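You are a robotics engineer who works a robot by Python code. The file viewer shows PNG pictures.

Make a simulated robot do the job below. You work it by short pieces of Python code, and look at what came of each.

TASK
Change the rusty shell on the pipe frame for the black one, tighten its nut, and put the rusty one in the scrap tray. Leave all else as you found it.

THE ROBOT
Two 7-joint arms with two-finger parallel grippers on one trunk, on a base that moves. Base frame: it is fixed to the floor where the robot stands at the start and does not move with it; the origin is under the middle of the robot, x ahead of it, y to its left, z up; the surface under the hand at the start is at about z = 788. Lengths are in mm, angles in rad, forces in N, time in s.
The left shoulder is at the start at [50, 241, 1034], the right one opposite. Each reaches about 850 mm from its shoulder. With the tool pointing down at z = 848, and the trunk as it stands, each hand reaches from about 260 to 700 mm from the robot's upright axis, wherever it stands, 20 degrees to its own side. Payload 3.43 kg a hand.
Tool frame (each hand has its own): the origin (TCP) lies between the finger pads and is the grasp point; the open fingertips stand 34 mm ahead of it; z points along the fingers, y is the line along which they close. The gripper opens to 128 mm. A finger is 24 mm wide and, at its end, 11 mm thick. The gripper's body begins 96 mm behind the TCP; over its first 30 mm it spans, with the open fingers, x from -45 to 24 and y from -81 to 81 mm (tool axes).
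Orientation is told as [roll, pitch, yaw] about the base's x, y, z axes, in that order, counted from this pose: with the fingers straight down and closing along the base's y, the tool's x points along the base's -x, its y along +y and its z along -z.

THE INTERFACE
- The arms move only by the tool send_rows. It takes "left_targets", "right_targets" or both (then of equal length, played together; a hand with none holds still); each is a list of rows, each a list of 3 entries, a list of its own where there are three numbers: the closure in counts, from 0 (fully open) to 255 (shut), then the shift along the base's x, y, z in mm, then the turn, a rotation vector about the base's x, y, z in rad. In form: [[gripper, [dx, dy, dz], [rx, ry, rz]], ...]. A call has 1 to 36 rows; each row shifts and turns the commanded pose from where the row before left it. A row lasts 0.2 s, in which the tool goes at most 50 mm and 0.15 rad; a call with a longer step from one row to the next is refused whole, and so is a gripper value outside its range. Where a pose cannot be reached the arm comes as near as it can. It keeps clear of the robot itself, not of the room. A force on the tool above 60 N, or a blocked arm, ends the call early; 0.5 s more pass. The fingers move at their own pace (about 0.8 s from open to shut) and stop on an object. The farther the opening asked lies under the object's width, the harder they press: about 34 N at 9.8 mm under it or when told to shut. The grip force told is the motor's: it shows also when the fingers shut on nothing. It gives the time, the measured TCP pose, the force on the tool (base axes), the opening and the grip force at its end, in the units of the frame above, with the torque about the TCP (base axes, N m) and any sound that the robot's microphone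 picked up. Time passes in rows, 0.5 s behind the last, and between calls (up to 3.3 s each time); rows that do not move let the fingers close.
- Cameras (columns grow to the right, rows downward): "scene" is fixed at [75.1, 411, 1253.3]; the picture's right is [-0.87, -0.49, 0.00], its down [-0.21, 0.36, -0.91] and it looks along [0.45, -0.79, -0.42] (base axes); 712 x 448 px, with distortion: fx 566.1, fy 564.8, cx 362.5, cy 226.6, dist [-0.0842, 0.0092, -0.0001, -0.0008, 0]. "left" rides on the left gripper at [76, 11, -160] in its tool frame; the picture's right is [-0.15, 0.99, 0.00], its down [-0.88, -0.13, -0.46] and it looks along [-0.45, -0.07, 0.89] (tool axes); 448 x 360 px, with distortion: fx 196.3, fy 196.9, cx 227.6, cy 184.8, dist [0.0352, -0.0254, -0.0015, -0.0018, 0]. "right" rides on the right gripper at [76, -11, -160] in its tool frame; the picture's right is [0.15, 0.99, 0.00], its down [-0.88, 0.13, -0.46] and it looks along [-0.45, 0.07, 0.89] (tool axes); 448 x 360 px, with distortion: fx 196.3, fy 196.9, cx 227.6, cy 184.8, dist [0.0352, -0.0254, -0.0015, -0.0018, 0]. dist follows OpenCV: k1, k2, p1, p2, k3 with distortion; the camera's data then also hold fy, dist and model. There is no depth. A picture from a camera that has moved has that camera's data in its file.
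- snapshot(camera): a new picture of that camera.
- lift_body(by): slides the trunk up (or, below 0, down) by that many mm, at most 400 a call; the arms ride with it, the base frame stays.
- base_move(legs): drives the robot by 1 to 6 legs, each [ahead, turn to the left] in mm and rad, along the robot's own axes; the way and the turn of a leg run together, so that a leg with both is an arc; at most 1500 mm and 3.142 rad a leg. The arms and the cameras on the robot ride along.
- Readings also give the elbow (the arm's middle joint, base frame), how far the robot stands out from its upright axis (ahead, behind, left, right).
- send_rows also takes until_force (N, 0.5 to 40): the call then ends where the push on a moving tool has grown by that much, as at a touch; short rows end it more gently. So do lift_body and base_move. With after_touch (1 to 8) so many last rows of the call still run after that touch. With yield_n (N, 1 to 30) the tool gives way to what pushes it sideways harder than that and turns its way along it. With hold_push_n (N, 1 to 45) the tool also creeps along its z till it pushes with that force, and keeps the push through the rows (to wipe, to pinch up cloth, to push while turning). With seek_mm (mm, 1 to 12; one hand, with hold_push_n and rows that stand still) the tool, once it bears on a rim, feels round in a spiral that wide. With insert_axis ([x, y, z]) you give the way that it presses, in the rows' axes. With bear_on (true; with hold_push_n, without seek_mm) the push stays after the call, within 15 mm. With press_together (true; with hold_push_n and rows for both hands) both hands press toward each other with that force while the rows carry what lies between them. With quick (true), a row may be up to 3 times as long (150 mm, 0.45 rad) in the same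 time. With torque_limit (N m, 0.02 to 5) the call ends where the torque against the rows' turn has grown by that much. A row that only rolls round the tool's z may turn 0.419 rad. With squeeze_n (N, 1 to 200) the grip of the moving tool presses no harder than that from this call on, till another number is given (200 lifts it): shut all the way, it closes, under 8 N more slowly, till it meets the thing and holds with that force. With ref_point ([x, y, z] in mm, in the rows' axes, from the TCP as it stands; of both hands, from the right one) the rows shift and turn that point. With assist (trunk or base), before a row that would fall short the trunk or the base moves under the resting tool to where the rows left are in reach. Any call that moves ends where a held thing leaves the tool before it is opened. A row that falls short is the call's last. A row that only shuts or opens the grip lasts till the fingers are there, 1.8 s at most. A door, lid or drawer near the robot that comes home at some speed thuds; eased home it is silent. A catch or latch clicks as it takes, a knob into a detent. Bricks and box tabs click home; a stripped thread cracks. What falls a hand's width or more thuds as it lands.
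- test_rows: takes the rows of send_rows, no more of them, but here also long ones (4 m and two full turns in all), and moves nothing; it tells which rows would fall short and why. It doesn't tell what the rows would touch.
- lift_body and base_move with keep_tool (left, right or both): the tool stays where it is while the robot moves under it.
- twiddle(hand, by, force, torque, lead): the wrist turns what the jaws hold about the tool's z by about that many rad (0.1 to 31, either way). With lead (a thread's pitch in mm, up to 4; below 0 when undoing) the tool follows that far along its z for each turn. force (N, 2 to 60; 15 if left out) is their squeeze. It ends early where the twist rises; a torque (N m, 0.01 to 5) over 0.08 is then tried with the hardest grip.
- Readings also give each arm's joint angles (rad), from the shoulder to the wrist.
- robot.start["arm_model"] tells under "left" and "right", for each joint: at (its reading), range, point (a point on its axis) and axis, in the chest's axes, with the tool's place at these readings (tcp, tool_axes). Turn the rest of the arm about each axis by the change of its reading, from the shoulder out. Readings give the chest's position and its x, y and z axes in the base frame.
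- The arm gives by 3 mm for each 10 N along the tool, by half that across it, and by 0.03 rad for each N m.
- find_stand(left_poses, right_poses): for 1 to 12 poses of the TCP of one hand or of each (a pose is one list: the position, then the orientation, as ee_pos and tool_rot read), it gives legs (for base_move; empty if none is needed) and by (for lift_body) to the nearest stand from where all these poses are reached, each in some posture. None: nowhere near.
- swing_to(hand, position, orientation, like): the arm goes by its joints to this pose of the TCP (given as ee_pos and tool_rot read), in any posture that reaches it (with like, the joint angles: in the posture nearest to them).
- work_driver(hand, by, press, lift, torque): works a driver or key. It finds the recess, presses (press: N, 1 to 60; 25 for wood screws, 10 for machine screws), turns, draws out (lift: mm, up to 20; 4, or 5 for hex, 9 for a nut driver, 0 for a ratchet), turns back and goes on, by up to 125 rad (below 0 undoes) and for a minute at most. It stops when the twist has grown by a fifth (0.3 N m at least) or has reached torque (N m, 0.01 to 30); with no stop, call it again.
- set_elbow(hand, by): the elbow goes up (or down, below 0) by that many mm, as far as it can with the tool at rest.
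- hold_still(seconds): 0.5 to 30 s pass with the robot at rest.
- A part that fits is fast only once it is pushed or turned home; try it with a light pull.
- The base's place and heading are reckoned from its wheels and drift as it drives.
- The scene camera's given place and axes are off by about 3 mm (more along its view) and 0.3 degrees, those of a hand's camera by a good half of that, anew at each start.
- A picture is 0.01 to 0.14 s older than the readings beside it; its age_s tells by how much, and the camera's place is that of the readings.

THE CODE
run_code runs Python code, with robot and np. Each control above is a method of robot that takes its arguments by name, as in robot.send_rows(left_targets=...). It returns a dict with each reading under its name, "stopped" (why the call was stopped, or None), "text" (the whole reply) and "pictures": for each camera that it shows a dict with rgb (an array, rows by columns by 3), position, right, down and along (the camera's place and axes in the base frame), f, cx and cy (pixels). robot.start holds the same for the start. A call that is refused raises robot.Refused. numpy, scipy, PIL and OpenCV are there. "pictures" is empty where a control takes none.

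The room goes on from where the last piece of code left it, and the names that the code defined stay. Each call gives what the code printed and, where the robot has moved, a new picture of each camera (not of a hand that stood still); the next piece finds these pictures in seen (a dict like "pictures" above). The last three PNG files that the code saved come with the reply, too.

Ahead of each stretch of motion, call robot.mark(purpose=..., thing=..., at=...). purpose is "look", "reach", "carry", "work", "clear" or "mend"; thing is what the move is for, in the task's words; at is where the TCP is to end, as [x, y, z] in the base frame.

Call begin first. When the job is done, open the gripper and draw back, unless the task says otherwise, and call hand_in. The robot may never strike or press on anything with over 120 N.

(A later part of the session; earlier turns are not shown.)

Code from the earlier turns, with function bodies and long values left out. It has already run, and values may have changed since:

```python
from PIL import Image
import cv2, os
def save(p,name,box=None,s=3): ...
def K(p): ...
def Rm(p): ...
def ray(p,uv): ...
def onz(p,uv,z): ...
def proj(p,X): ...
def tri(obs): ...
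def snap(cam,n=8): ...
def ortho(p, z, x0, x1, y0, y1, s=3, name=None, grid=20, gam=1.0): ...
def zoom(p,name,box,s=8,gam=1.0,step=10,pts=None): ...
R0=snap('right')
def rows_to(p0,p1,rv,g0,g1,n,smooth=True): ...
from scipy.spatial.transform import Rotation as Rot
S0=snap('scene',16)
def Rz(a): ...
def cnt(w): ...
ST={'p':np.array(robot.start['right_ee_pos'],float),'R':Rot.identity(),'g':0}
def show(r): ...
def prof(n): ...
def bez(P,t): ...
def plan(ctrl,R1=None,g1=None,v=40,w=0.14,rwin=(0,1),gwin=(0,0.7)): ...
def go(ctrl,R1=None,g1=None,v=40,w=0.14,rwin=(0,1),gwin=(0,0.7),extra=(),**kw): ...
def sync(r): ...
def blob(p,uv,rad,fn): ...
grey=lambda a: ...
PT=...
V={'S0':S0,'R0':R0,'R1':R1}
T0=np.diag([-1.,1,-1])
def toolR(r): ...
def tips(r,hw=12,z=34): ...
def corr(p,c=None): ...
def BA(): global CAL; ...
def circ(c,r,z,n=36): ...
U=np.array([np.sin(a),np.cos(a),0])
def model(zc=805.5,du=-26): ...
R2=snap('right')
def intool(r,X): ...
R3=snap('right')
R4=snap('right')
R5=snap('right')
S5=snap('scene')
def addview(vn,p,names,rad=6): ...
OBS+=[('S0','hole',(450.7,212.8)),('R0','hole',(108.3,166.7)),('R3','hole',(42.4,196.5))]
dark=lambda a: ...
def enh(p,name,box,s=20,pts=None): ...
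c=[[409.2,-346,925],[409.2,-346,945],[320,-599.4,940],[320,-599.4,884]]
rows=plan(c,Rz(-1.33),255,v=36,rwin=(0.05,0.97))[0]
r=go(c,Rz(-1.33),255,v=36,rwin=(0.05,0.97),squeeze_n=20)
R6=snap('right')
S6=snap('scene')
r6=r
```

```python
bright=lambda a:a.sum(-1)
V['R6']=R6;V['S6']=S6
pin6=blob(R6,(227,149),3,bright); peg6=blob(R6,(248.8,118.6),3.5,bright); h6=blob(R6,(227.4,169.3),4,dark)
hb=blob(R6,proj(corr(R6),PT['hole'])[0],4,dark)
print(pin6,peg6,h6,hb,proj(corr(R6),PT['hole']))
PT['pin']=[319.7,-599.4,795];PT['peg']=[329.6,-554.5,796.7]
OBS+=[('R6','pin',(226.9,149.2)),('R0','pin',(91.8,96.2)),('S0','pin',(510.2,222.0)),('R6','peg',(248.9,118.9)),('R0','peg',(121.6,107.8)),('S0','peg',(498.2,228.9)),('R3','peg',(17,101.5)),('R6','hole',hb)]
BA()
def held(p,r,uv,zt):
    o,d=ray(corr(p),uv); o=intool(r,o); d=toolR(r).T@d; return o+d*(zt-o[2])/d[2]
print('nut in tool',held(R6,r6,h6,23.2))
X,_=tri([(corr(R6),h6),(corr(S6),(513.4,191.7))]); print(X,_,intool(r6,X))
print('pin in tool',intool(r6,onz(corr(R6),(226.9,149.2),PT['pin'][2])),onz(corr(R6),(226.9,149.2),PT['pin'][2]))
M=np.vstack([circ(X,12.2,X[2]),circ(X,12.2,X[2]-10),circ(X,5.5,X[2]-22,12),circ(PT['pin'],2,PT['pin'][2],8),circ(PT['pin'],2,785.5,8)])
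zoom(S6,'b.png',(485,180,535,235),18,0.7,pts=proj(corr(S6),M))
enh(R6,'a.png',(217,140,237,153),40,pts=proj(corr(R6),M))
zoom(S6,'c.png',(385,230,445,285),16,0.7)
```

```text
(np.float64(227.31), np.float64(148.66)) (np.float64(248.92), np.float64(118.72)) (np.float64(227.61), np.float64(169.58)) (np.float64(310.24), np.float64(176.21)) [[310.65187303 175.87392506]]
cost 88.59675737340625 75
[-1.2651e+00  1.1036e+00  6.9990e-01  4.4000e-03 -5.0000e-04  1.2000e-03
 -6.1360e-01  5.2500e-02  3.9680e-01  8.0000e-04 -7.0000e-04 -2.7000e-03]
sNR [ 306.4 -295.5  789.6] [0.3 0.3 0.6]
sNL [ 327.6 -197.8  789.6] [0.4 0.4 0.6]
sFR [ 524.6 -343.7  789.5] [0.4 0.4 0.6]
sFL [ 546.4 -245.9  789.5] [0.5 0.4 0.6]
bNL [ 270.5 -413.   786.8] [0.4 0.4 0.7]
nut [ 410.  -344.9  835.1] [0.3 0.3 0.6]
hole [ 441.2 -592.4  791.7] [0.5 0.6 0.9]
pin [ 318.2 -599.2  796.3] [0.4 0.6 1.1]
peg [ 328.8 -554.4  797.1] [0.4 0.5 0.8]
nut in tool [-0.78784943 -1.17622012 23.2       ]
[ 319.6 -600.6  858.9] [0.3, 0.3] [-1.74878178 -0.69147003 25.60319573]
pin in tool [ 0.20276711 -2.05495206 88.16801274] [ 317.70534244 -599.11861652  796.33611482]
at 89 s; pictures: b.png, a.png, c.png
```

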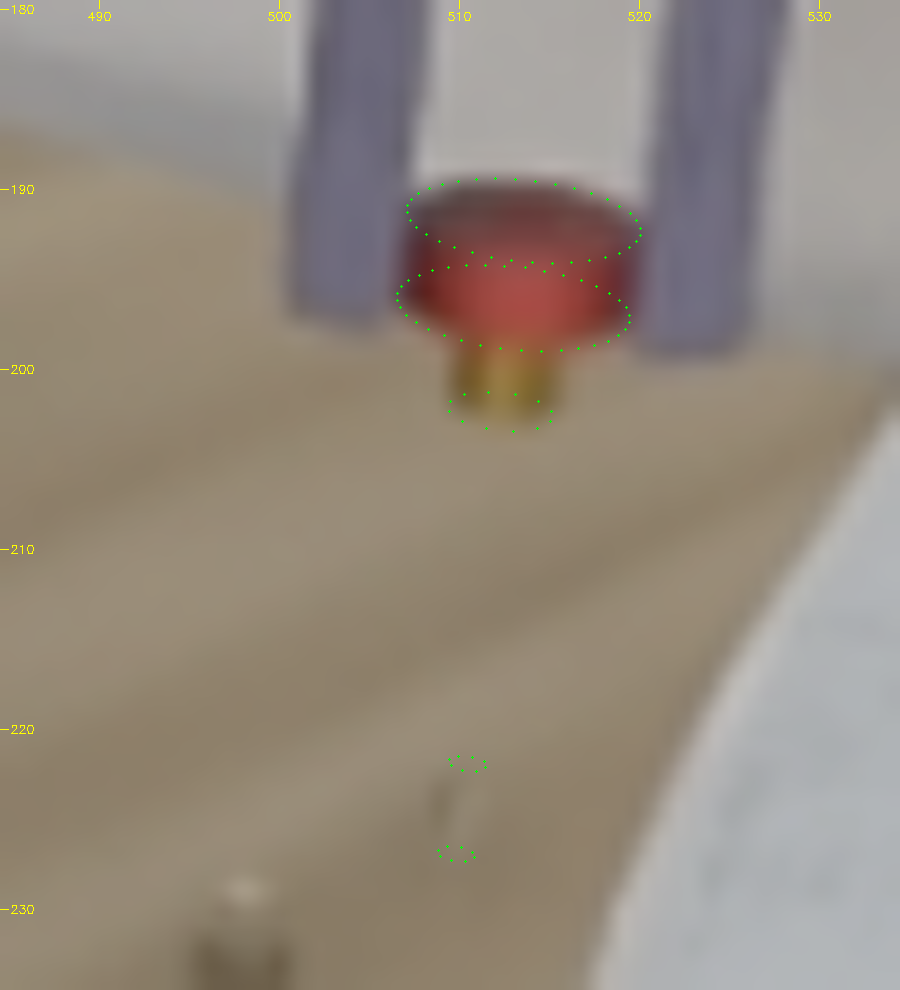

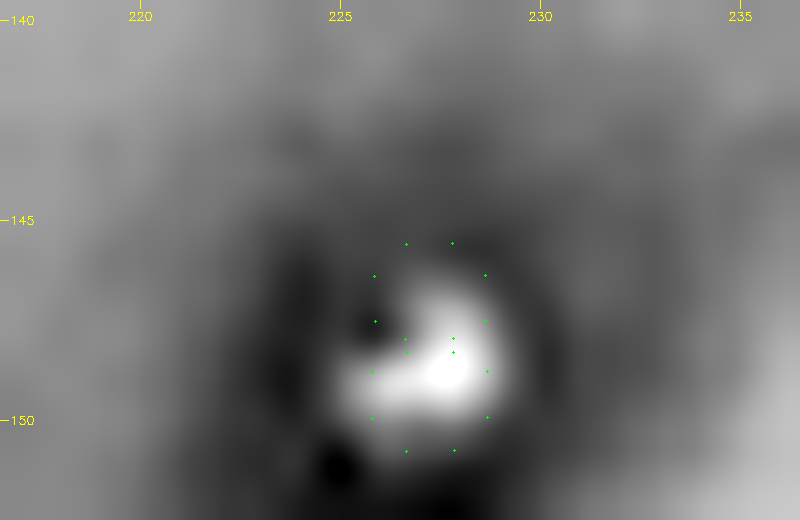

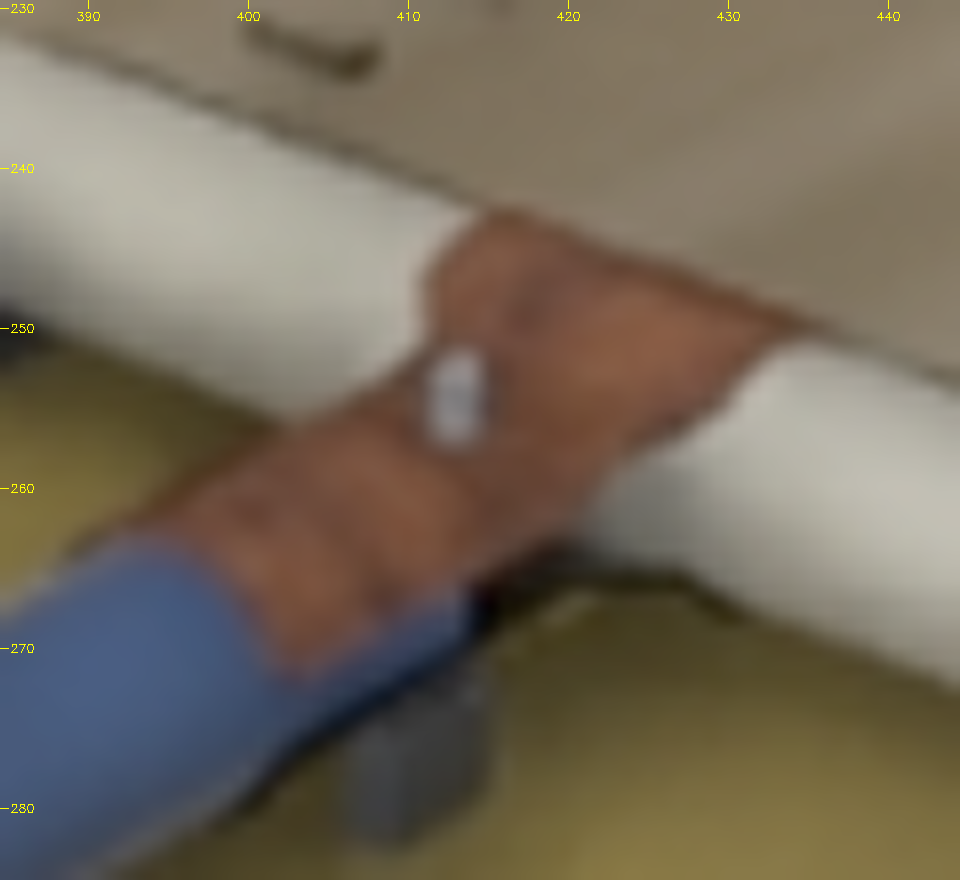

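```python
CT=dict(R6); CT.update(position=np.array([75.7,-10.6,-159.7]),right=np.array([0.1466,0.9892,0]),down=np.array([-0.880,0.1304,-0.4567]),along=np.array([-0.4518,0.067,0.8896]))
def ct(p):
    q=corr(CT); q['rgb']=p['rgb']; return q
def tpose(p):
    R=Rm(p).T@Rm(CT); return p['position']-R@CT['position'],R
for p in (R2,R3,R4,R5,R6):
    t_,R_=tpose(p); print(t_.round(1),Rot.from_matrix(R_@T0).as_euler('xyz').round(4))
t6,Rt6=tpose(R6)
for zt in (23,24,25): print('nut',onz(ct(R6),h6,zt).round(2))
for zp in (794.5,796.3): print('pin',onz(ct(R6),(227.0,149.2),t6[2]-zp).round(2))
print(Rt6.T@(PT['pin']-t6), Rt6.T@(X-t6))
print(robot.snapshot(camera='right').keys())
```

```text
[ 410.9 -343.7  857.3] [-0.0071  0.0018 -1.7812]
[ 410.2 -346.   858. ] [ 1.000e-04  2.100e-03 -2.474e-01]
[ 409.8 -344.7  861.4] [ 0.0039 -0.0105 -0.0941]
[ 409.8 -346.6  869.3] [ 0.011  -0.0122  0.0881]
[ 318.7 -599.7  883.6] [-1.4000e-03  5.0000e-04 -1.3304e+00]
nut [-0.44  0.26 23.  ]
nut [-0.85  0.33 24.  ]
nut [-1.27  0.39 25.  ]
pin [ 0.19 -0.49 89.15]
pin [ 0.74 -0.56 87.35]
[ 0.56222742 -0.21439418 87.3120992 ] [-1.12906545  0.70609191 24.74600019]
dict_keys(['stopped', 'text', 'taken', 'pictures'])
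at 89 s; pictures: none, as the robot has not moved
```

```python
px,py=ST['p'][:2]+np.array([-1.1,1.0])
r=go([[px,py,848]],None,255,v=16)
r=go([[px,py,828]],None,255,v=2.0,until_force=4)
R7=snap('right');S7=snap('scene'); r7=r
print(tpose(R7)[0])
zoom(R7,'a.png',(185,130,275,210),12,0.7)
zoom(S7,'b.png',(485,195,535,240),18,0.7,pts=proj(corr(S7),circ(PT['pin'],5.5,785.5,12)))
```

```text
stopped: None
t: 90.3
right_ee_pos: [318.2, -598.0, 850.0]
right_tool_rot: [-0.002, 0.0, -1.329]
right_force: [-0.5, 0.4, -0.3]
right_wrist_torque: [-0.01, -0.02, 0.04]
right_gripper_width: 24.4
right_gripper_force: 19.5
right_joint angles: [-0.524, 1.375, 0.869, 1.623, -1.731, 1.913, -1.916]
right_elbow: [39.7, -547.9, 987.1]
right joints allow a turn about the tool's z of: [4.887, -1.047]
robot x, y, heading: [-0.6, 5.0, -0.004]
chest position: [-0.9, 0.8, 1034.0]
stopped: stopped in row 7 (right hand): the force on the tool changed by as much as was asked; the commanded pose now lies on the row's line, as far along as the tool got
t: 92.2
right_ee_pos: [318.2, -597.4, 840.3]
right_tool_rot: [-0.002, 0.0, -1.329]
right_force: [-0.7, 0.2, 1.2]
right_wrist_torque: [0.02, -0.03, 0.01]
right_gripper_width: 24.4
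right_gripper_force: 20.1
right_joint angles: [-0.527, 1.367, 0.855, 1.625, -1.738, 1.895, -1.918]
right_elbow: [38.1, -549.7, 983.2]
right joints allow a turn about the tool's z of: [4.887, -1.047]
robot x, y, heading: [-0.6, 5.0, -0.004]
chest position: [-0.9, 0.9, 1033.9]
stopped in row 7 (right hand): the force on the tool changed by as much as was asked; the commanded pose now lies on the row's line, as far along as the tool got
[ 319.3404801  -597.59286255  840.27966509]
at 92 s; pictures: scene, right, a.png, b.png
```

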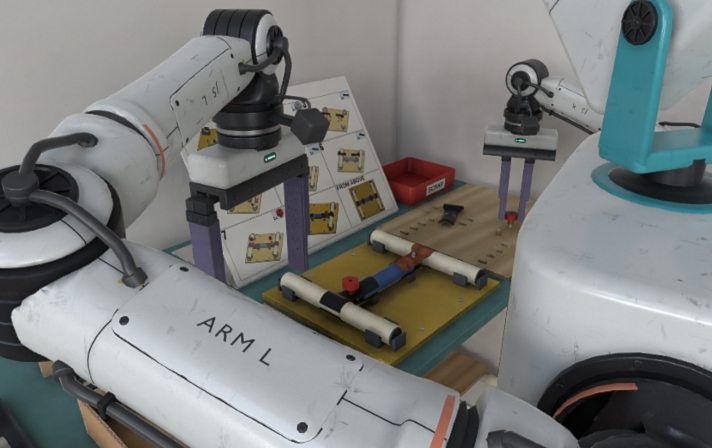

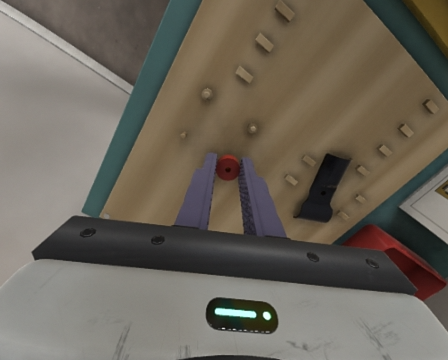

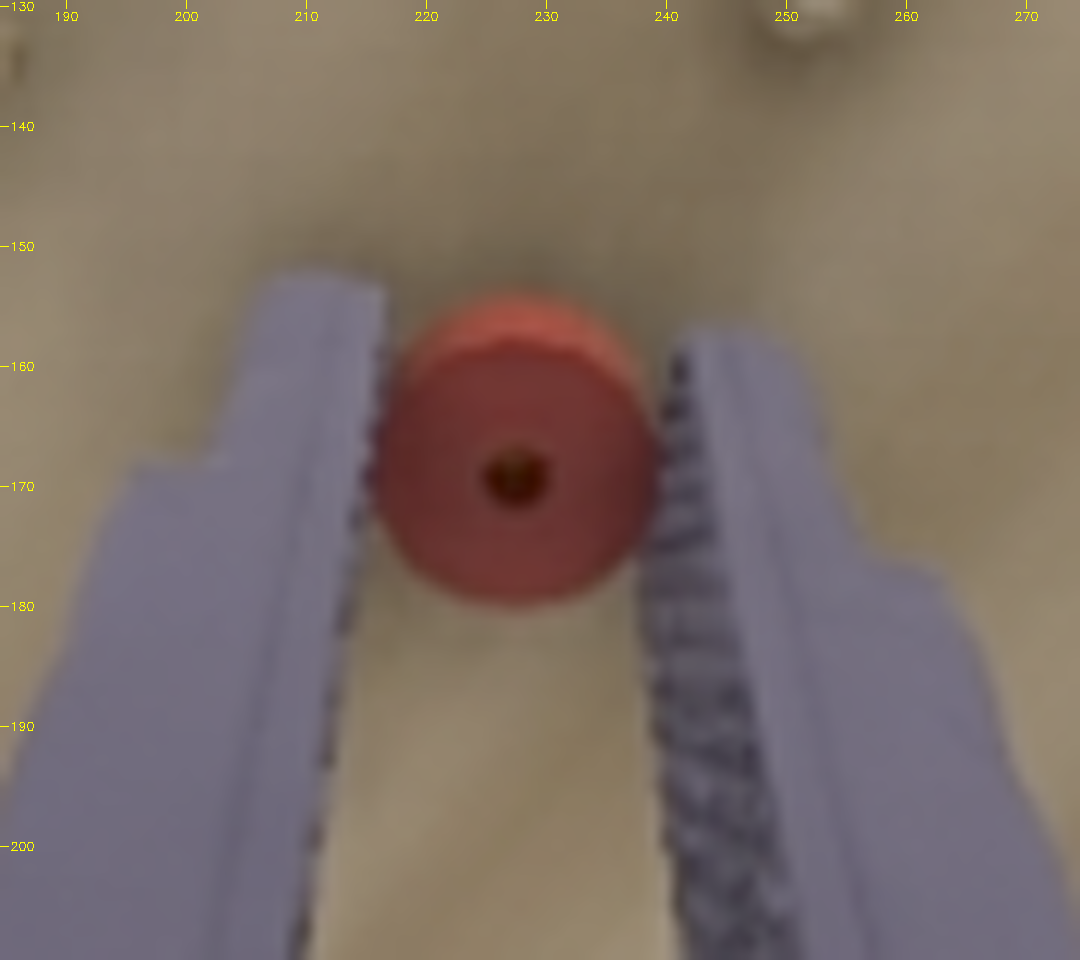

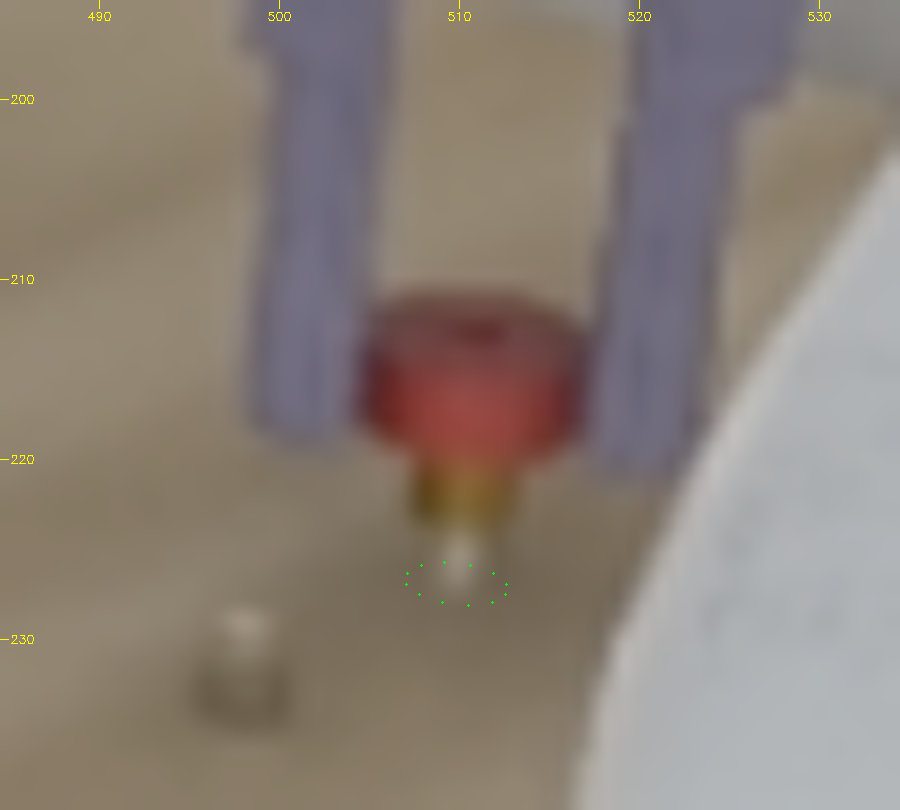

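```python
def align(pa,za,pb,zb,box,mask_r=0,s=2):
    # ortho in tool frame, shift of b relative to a
    x0,x1,y0,y1=box
    A=ortho(ct(pa),za,x0,x1,y0,y1,s,None,0).mean(-1).astype(np.float32);B=ortho(ct(pb),zb,x0,x1,y0,y1,s,None,0).mean(-1).astype(np.float32)
    A-=cv2.GaussianBlur(A,(0,0),3*s);B-=cv2.GaussianBlur(B,(0,0),3*s)
    Wm=np.eye(2,3,dtype=np.float32); cc,Wm=cv2.findTransformECC(A,B,Wm,cv2.MOTION_TRANSLATION,(3,100,1e-6),None,3)
    return round(cc,2),(-Wm[1,2]/s).round(2),(-Wm[0,2]/s).round(2)
z6=884.1;z7=840.3
for uv in [(248.9,118.8),(189.6,125.5),(210.3,90.7)]:
    q=onz(ct(R6),uv,z6-794); print(q.round(1),align(R6,z6-794,R7,z7-794,(q[0]-10,q[0]+10,q[1]-10,q[1]+10),s=4))
for uv in [(282,164),(298,147),(243,74)]:
    q=onz(ct(R6),uv,z6-789); print(q.round(1),align(R6,z6-789,R7,z7-789,(q[0]-14,q[0]+14,q[1]-14,q[1]+14),s=4))
print(onz(ct(R6),(227.0,149.2),z6-794.5), onz(ct(R7),blob(R7,(227.4,169.3),4,dark),23.6))
```

```text
[41.1 20.5 90.1] (0.93, np.float32(-2.14), np.float32(-0.06))
[ 22.7 -50.2  90.1] (0.69, np.float32(-0.64), np.float32(0.36))
[ 64.5 -28.9  90.1] (0.88, np.float32(-1.75), np.float32(0.03))
[-11.5  77.9  95.1] (0.87, np.float32(-2.2), np.float32(-0.21))
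[14.7 92.4 95.1] (0.9, np.float32(-2.12), np.float32(-0.41))
[86.2  5.3 95.1] (0.95, np.float32(-1.96), np.float32(-0.23))
[ 5.64269508e-02 -4.66710984e-01  8.96000000e+01] [-0.66930514  0.26908908 23.6       ]
at 92 s; pictures: none, as the robot has not moved
```

```python
r=robot.send_rows(right_targets=[[255,[-0.2,-1.4,0],[0,0,0]]],squeeze_n=200); show(r)
r=robot.send_rows(right_targets=[[255,[0,0,0],[0,0,0]]]*4,hold_push_n=6,seek_mm=2.5); show(r); sync(r)
R8=snap('right');S8=snap('scene'); r8=r
print(tpose(R8)[0])
zoom(R8,'a.png',(185,130,275,210),12,0.7)
zoom(S8,'b.png',(485,195,535,240),18,0.7,pts=proj(corr(S8),circ(PT['pin'],5.5,785.5,12)))
```

```text
stopped: None
t: 92.8
right_ee_pos: [319.1, -598.0, 841.9]
right_tool_rot: [-0.002, 0.0, -1.329]
right_force: [1.0, -0.4, -0.1]
right_wrist_torque: [-0.02, -0.01, 0.03]
right_gripper_width: 23.6
right_gripper_force: 33.8
right_joint angles: [-0.527, 1.368, 0.853, 1.621, -1.738, 1.894, -1.92]
right_elbow: [39.1, -549.7, 988.5]
right joints allow a turn about the tool's z of: [4.887, -1.047]
robot x, y, heading: [-0.6, 5.0, -0.004]
chest position: [-0.9, 0.8, 1034.0]
stopped: stopped in row 4 (right hand): it sank and bears again, or is held from two sides; the commanded pose is now the measured one
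t: 98.0
right_ee_pos: [317.2, -600.1, 833.5]
right_tool_rot: [0.011, -0.001, -1.328]
right_force: [0.8, -0.3, 3.1]
right_mean force: [0.0, -0.02, 4.81]
right_wrist_torque: [0.01, 0.01, -0.01]
right_gripper_width: 23.6
right_gripper_force: 33.3
right_joint angles: [-0.524, 1.344, 0.845, 1.625, -1.756, 1.876, -1.934]
right_elbow: [33.6, -546.6, 977.3]
right joints allow a turn about the tool's z of: [4.887, -1.047]
the right tool went since the first touch: [-1.2, -2.1, -8.9]
robot x, y, heading: [-0.6, 5.0, -0.004]
chest position: [-1.0, 1.0, 1033.9]
stopped in row 4 (right hand): it sank and bears again, or is held from two sides; the commanded pose is now the measured one
[ 318.02067366 -600.46197476  832.39830513]
at 98 s; pictures: scene, right, a.png, b.png
```

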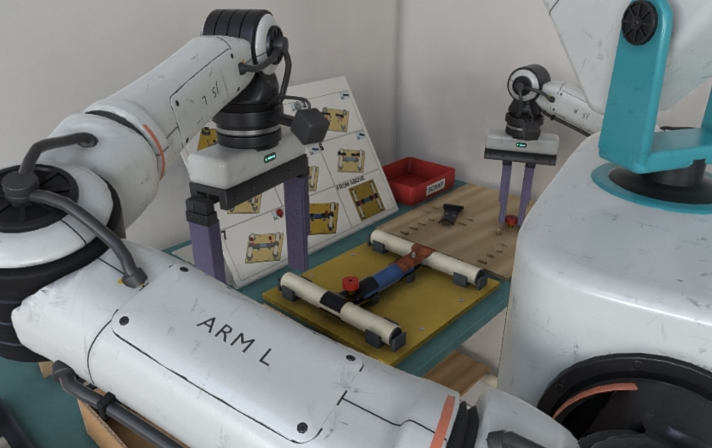

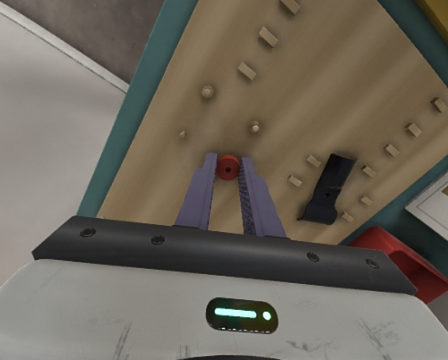

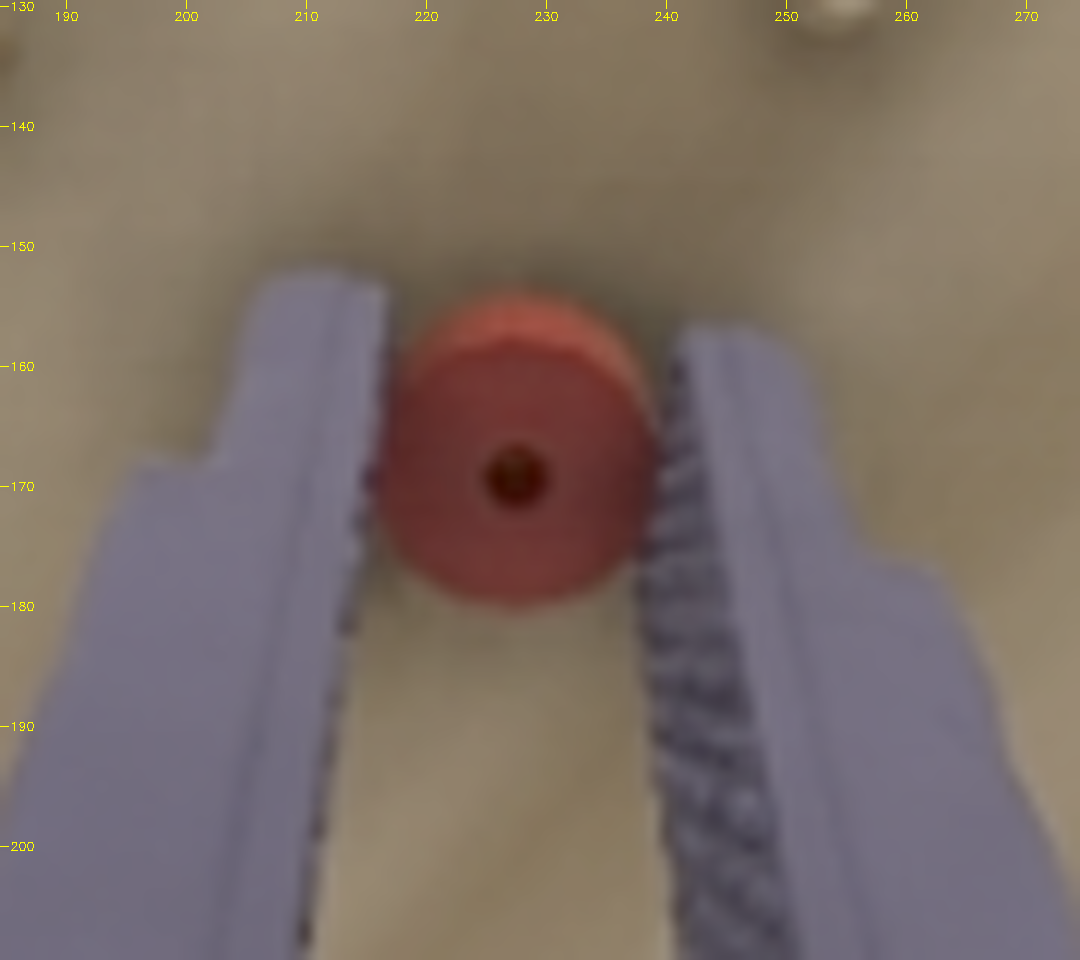

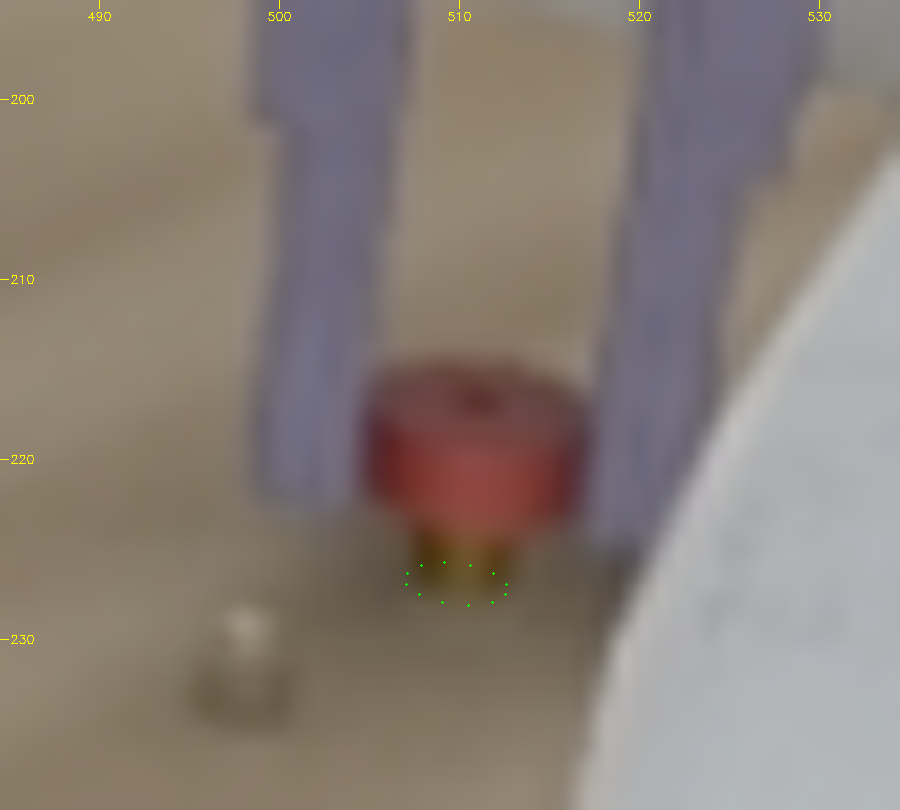

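```python
NUTPARK=np.array([317.7,-600.1,833.0])
N=PT['nut'];N0=np.array([N[0],N[1],0]); YF=-np.pi/2-np.radians(12.4)
ST['p']=np.array([317.6,-600.3,832.8])
robot.mark(purpose='clear',thing="the nut on its parking pin",at=[317.6,-600.3,880])
r=robot.send_rows(right_targets=[[cnt(42),[0,0,0],[0,0,0]]]); ST['g']=cnt(42); print(r['right_gripper_width'],r['right_force'])
G=N0+6*U
robot.mark(purpose='reach',thing="the rusty shell",at=[G[0],G[1],839.5])
c=[[317.6,-600.3,910],[317.6,-600.3,935],[G[0],G[1],940],[G[0],G[1],925],[G[0],G[1],866]]
rows,_,_,_,q=plan(c,Rz(YF),None,v=36,rwin=(0.08,0.9)); print(q.round(0))
t_=robot.test_rows(right_targets=rows)['text'];print(t_)
if t_.startswith('every'):
    r=go(c,Rz(YF),None,v=36,rwin=(0.08,0.9))
R9=snap('right');S9=snap('scene'); r9=r
print(tpose(R9)[0])
zoom(R9,'a.png',(180,105,280,205),10,0.7)
zoom(S9,'b.png',(385,195,535,285),8,0.7)
```

```text
41.7 [-1.2, -0.1, 0.0]
[[ 318. -600.  833.]
 [ 318. -600.  845.]
 [ 319. -597.  872.]
 [ 326. -576.  899.]
 [ 337. -545.  914.]
 [ 349. -512.  921.]
 [ 361. -478.  925.]
 [ 373. -445.  926.]
 [ 386. -411.  925.]
 [ 397. -377.  919.]
 [ 408. -348.  903.]
 [ 411. -339.  879.]
 [ 411. -339.  866.]]
every row is in reach
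stopped: None
t: 101.7
right_ee_pos: [411.2, -338.8, 866.0]
right_tool_rot: [0.001, 0.0, -1.791]
right_force: [-0.1, 0.1, -0.1]
right_wrist_torque: [0.0, 0.0, -0.01]
right_gripper_width: 41.7
right_gripper_force: 0.1
right_joint angles: [-0.771, 2.04, 0.815, 1.93, -1.265, 1.442, -0.672]
right_elbow: [167.4, -513.5, 1133.8]
right joints allow a turn about the tool's z of: [4.014, -2.269]
robot x, y, heading: [-0.6, 5.0, -0.004]
chest position: [-0.9, 0.8, 1034.3]
[ 410.73602508 -339.43938673  865.72376093]
at 102 s; pictures: scene, right, a.png, b.png
```

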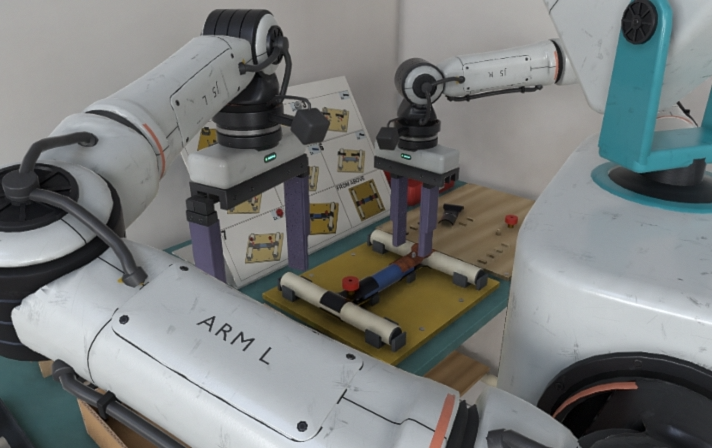

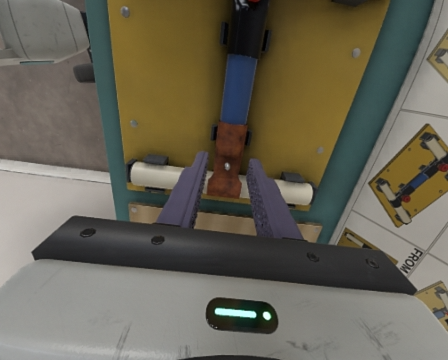

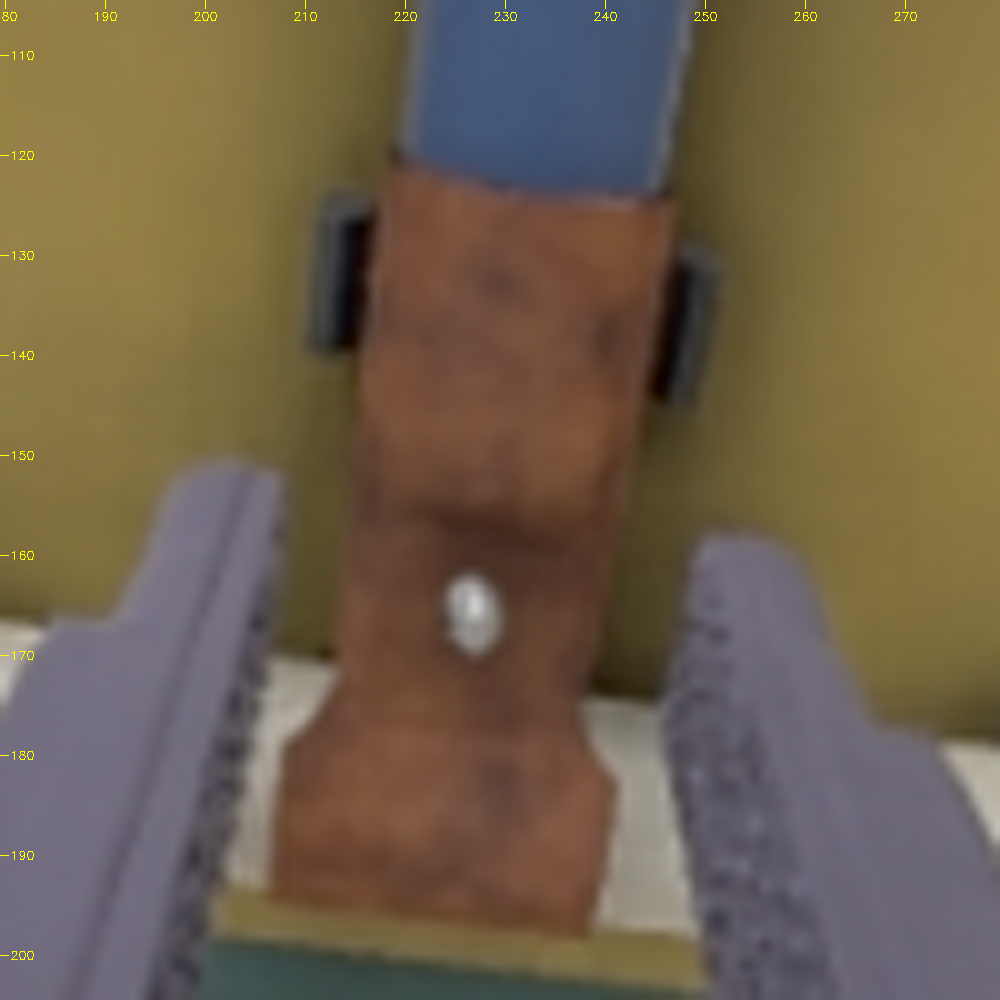

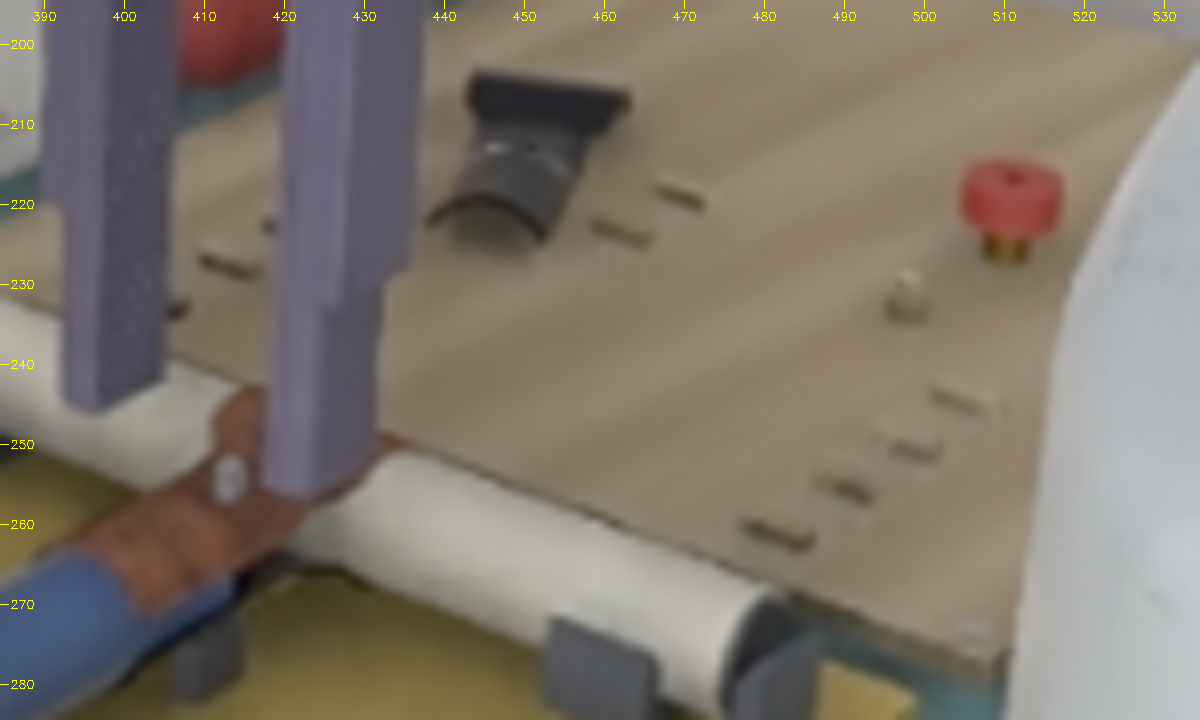

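```python
ortho(ct(R9),866-811,-60,60,-40,40,9,'a.png',10,0.7)
print('bolt top',tri([(corr(R9),(226.9,167.2)),(corr(S9),(413.2,252.2))]))
print('tail corner near',tri([(corr(R9),(218.2,120.8)),(corr(S9),(402.8,272))]))
for n,p in [('R6',R6),('R0',R0)]: pass
A=ortho(corr(R6),822,460,680,-800,-560,3,None,20,0.7);B=ortho(corr(S6),822,460,680,-800,-560,3,None,20,0.7)
Image.fromarray(np.hstack([A,B])).save('b.png')
A=ortho(corr(R6),789,395,490,-650,-530,6,None,10,0.5);B=ortho(corr(R4),789,395,490,-650,-530,6,None,10,0.5)
C=ortho(corr(R3),789,395,490,-650,-530,6,None,10,0.5);D=ortho(corr(S6),789,395,490,-650,-530,6,None,10,0.5)
Image.fromarray(np.vstack([np.hstack([A,B]),np.hstack([C,D])])).save('c.png')
```

```text
bolt top (array([ 410.1, -345.8,  821.3]), [0.4, 0.4])
tail corner near (array([ 404.9, -297.7,  809.1]), [0.7, 0.7])
at 102 s; pictures: a.png, b.png, c.png
```

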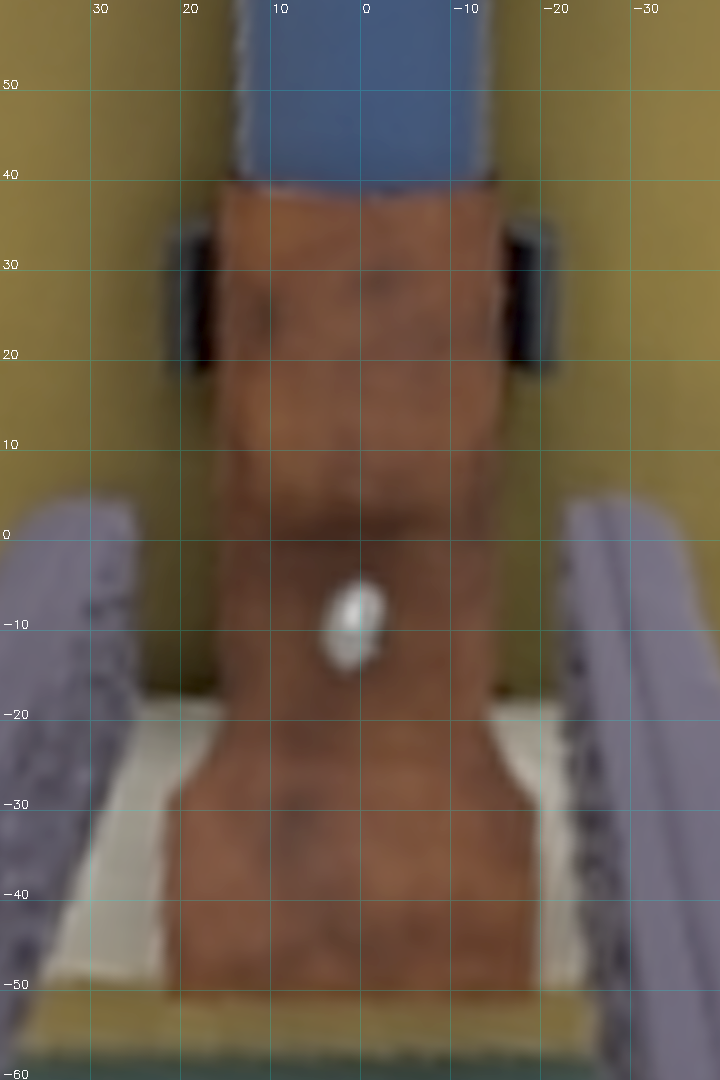

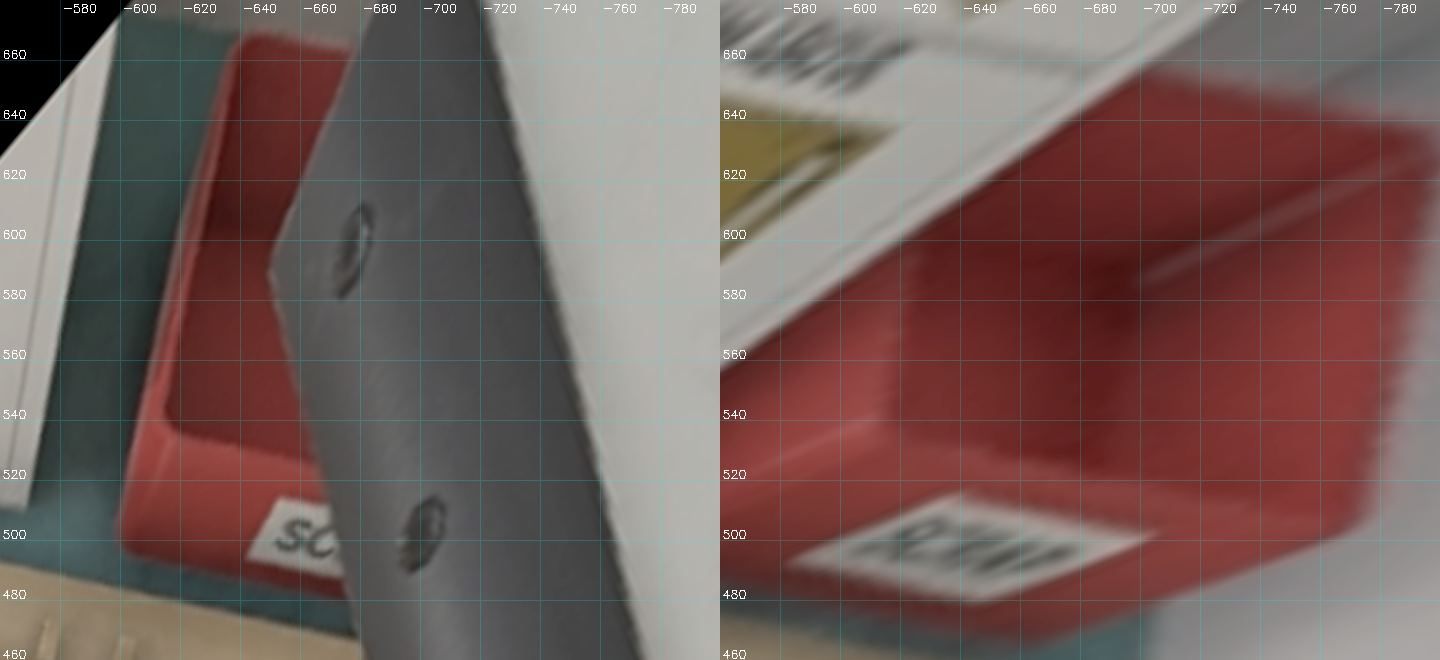

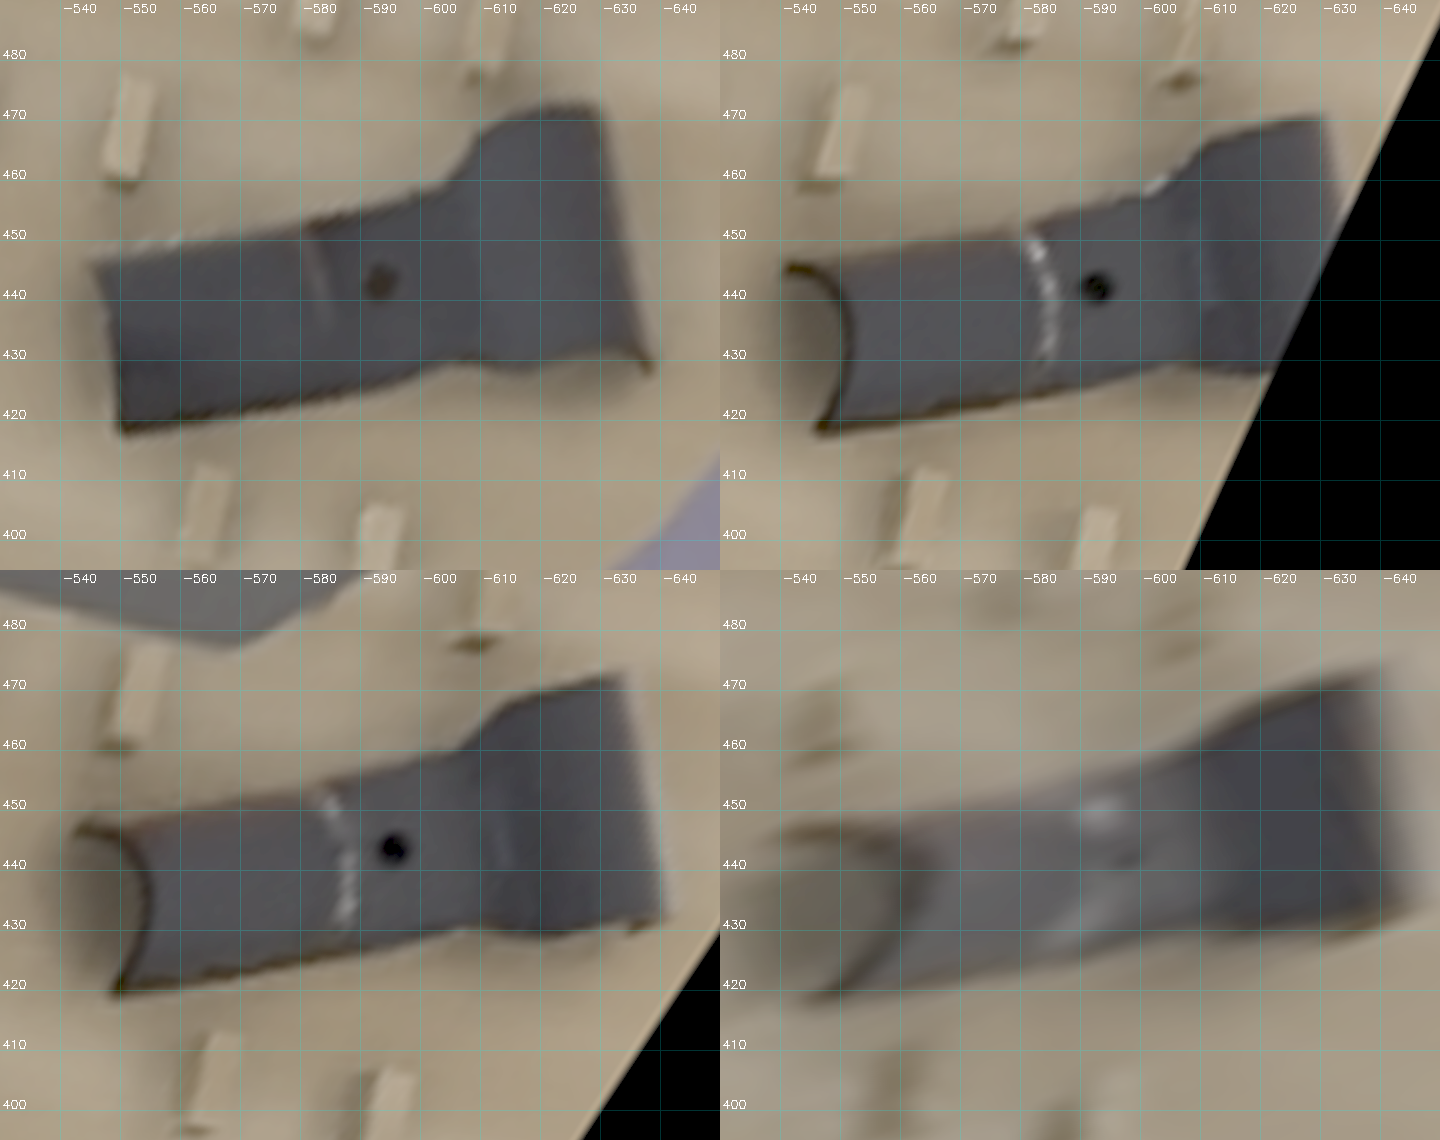

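```python
Bc=onz(corr(S0),(398,209),782); o,d=ray(corr(S0),(344.5,76)); print('sheet edge',Bc,o+d*((Bc-o)@U)/(d@U))
r=go([[G[0]+0.2,G[1],840]],None,cnt(38),v=12)
r=robot.send_rows(right_targets=[[255,[0,0,0],[0,0,0]]],squeeze_n=16); show(r); ST['g']=255
R10=snap('right');S10=snap('scene'); r10=r
if 26<r['right_gripper_width']<33:
    robot.mark(purpose='carry',thing="the rusty shell, to the scrap tray",at=[572,-683,828])
    r=go([[G[0]+0.2,G[1],860]],None,255,v=5,until_force=8)
R11=snap('right');S11=snap('scene'); r11=r
Image.fromarray(np.hstack([zoom(R10,None,(185,115,275,215),8,0.7),zoom(R11,None,(185,115,275,215),8,0.7)])).save('a.png')
zoom(S11,'b.png',(375,215,455,290),13,0.7)
```

```text
sheet edge [ 551.80071621 -577.04745949  782.        ] [ 699.50709541 -609.25265834 1040.81371852]
stopped: None
t: 102.6
right_ee_pos: [411.9, -339.3, 837.5]
right_tool_rot: [0.001, 0.0, -1.791]
right_force: [-0.4, -0.2, -0.4]
right_wrist_torque: [0.02, -0.03, -0.02]
right_gripper_width: 37.7
right_gripper_force: 0.2
right_joint angles: [-0.817, 2.039, 0.78, 1.946, -1.309, 1.374, -0.663]
right_elbow: [169.8, -512.5, 1128.0]
right joints allow a turn about the tool's z of: [4.014, -2.269]
robot x, y, heading: [-0.6, 5.0, -0.004]
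chest position: [-0.9, 0.8, 1034.3]
stopped: None
t: 104.1
right_ee_pos: [411.7, -339.3, 837.5]
right_tool_rot: [0.001, -0.002, -1.785]
right_force: [-0.9, 0.7, -0.3]
right_mean force: [-0.21, -0.02, 0.06]
right_wrist_torque: [-0.02, 0.03, 0.01]
right_gripper_width: 30.8
right_gripper_force: 16.7
right_joint angles: [-0.817, 2.039, 0.778, 1.946, -1.307, 1.374, -0.67]
right_elbow: [169.8, -512.5, 1128.0]
right joints allow a turn about the tool's z of: [4.014, -2.269]
robot x, y, heading: [-0.6, 5.0, -0.004]
chest position: [-0.9, 0.8, 1034.3]
stopped: None
t: 105.4
right_ee_pos: [411.1, -338.7, 859.4]
right_tool_rot: [0.001, -0.002, -1.787]
right_force: [-0.3, 0.1, -0.6]
right_wrist_torque: [0.0, -0.01, 0.02]
right_gripper_width: 30.8
right_gripper_force: 16.6
right_joint angles: [-0.775, 2.044, 0.792, 1.934, -1.271, 1.419, -0.681]
right_elbow: [169.2, -508.9, 1134.4]
right joints allow a turn about the tool's z of: [4.014, -2.269]
robot x, y, heading: [-0.6, 5.0, -0.004]
chest position: [-0.9, 0.8, 1034.3]
at 105 s; pictures: scene, right, a.png, b.png
```

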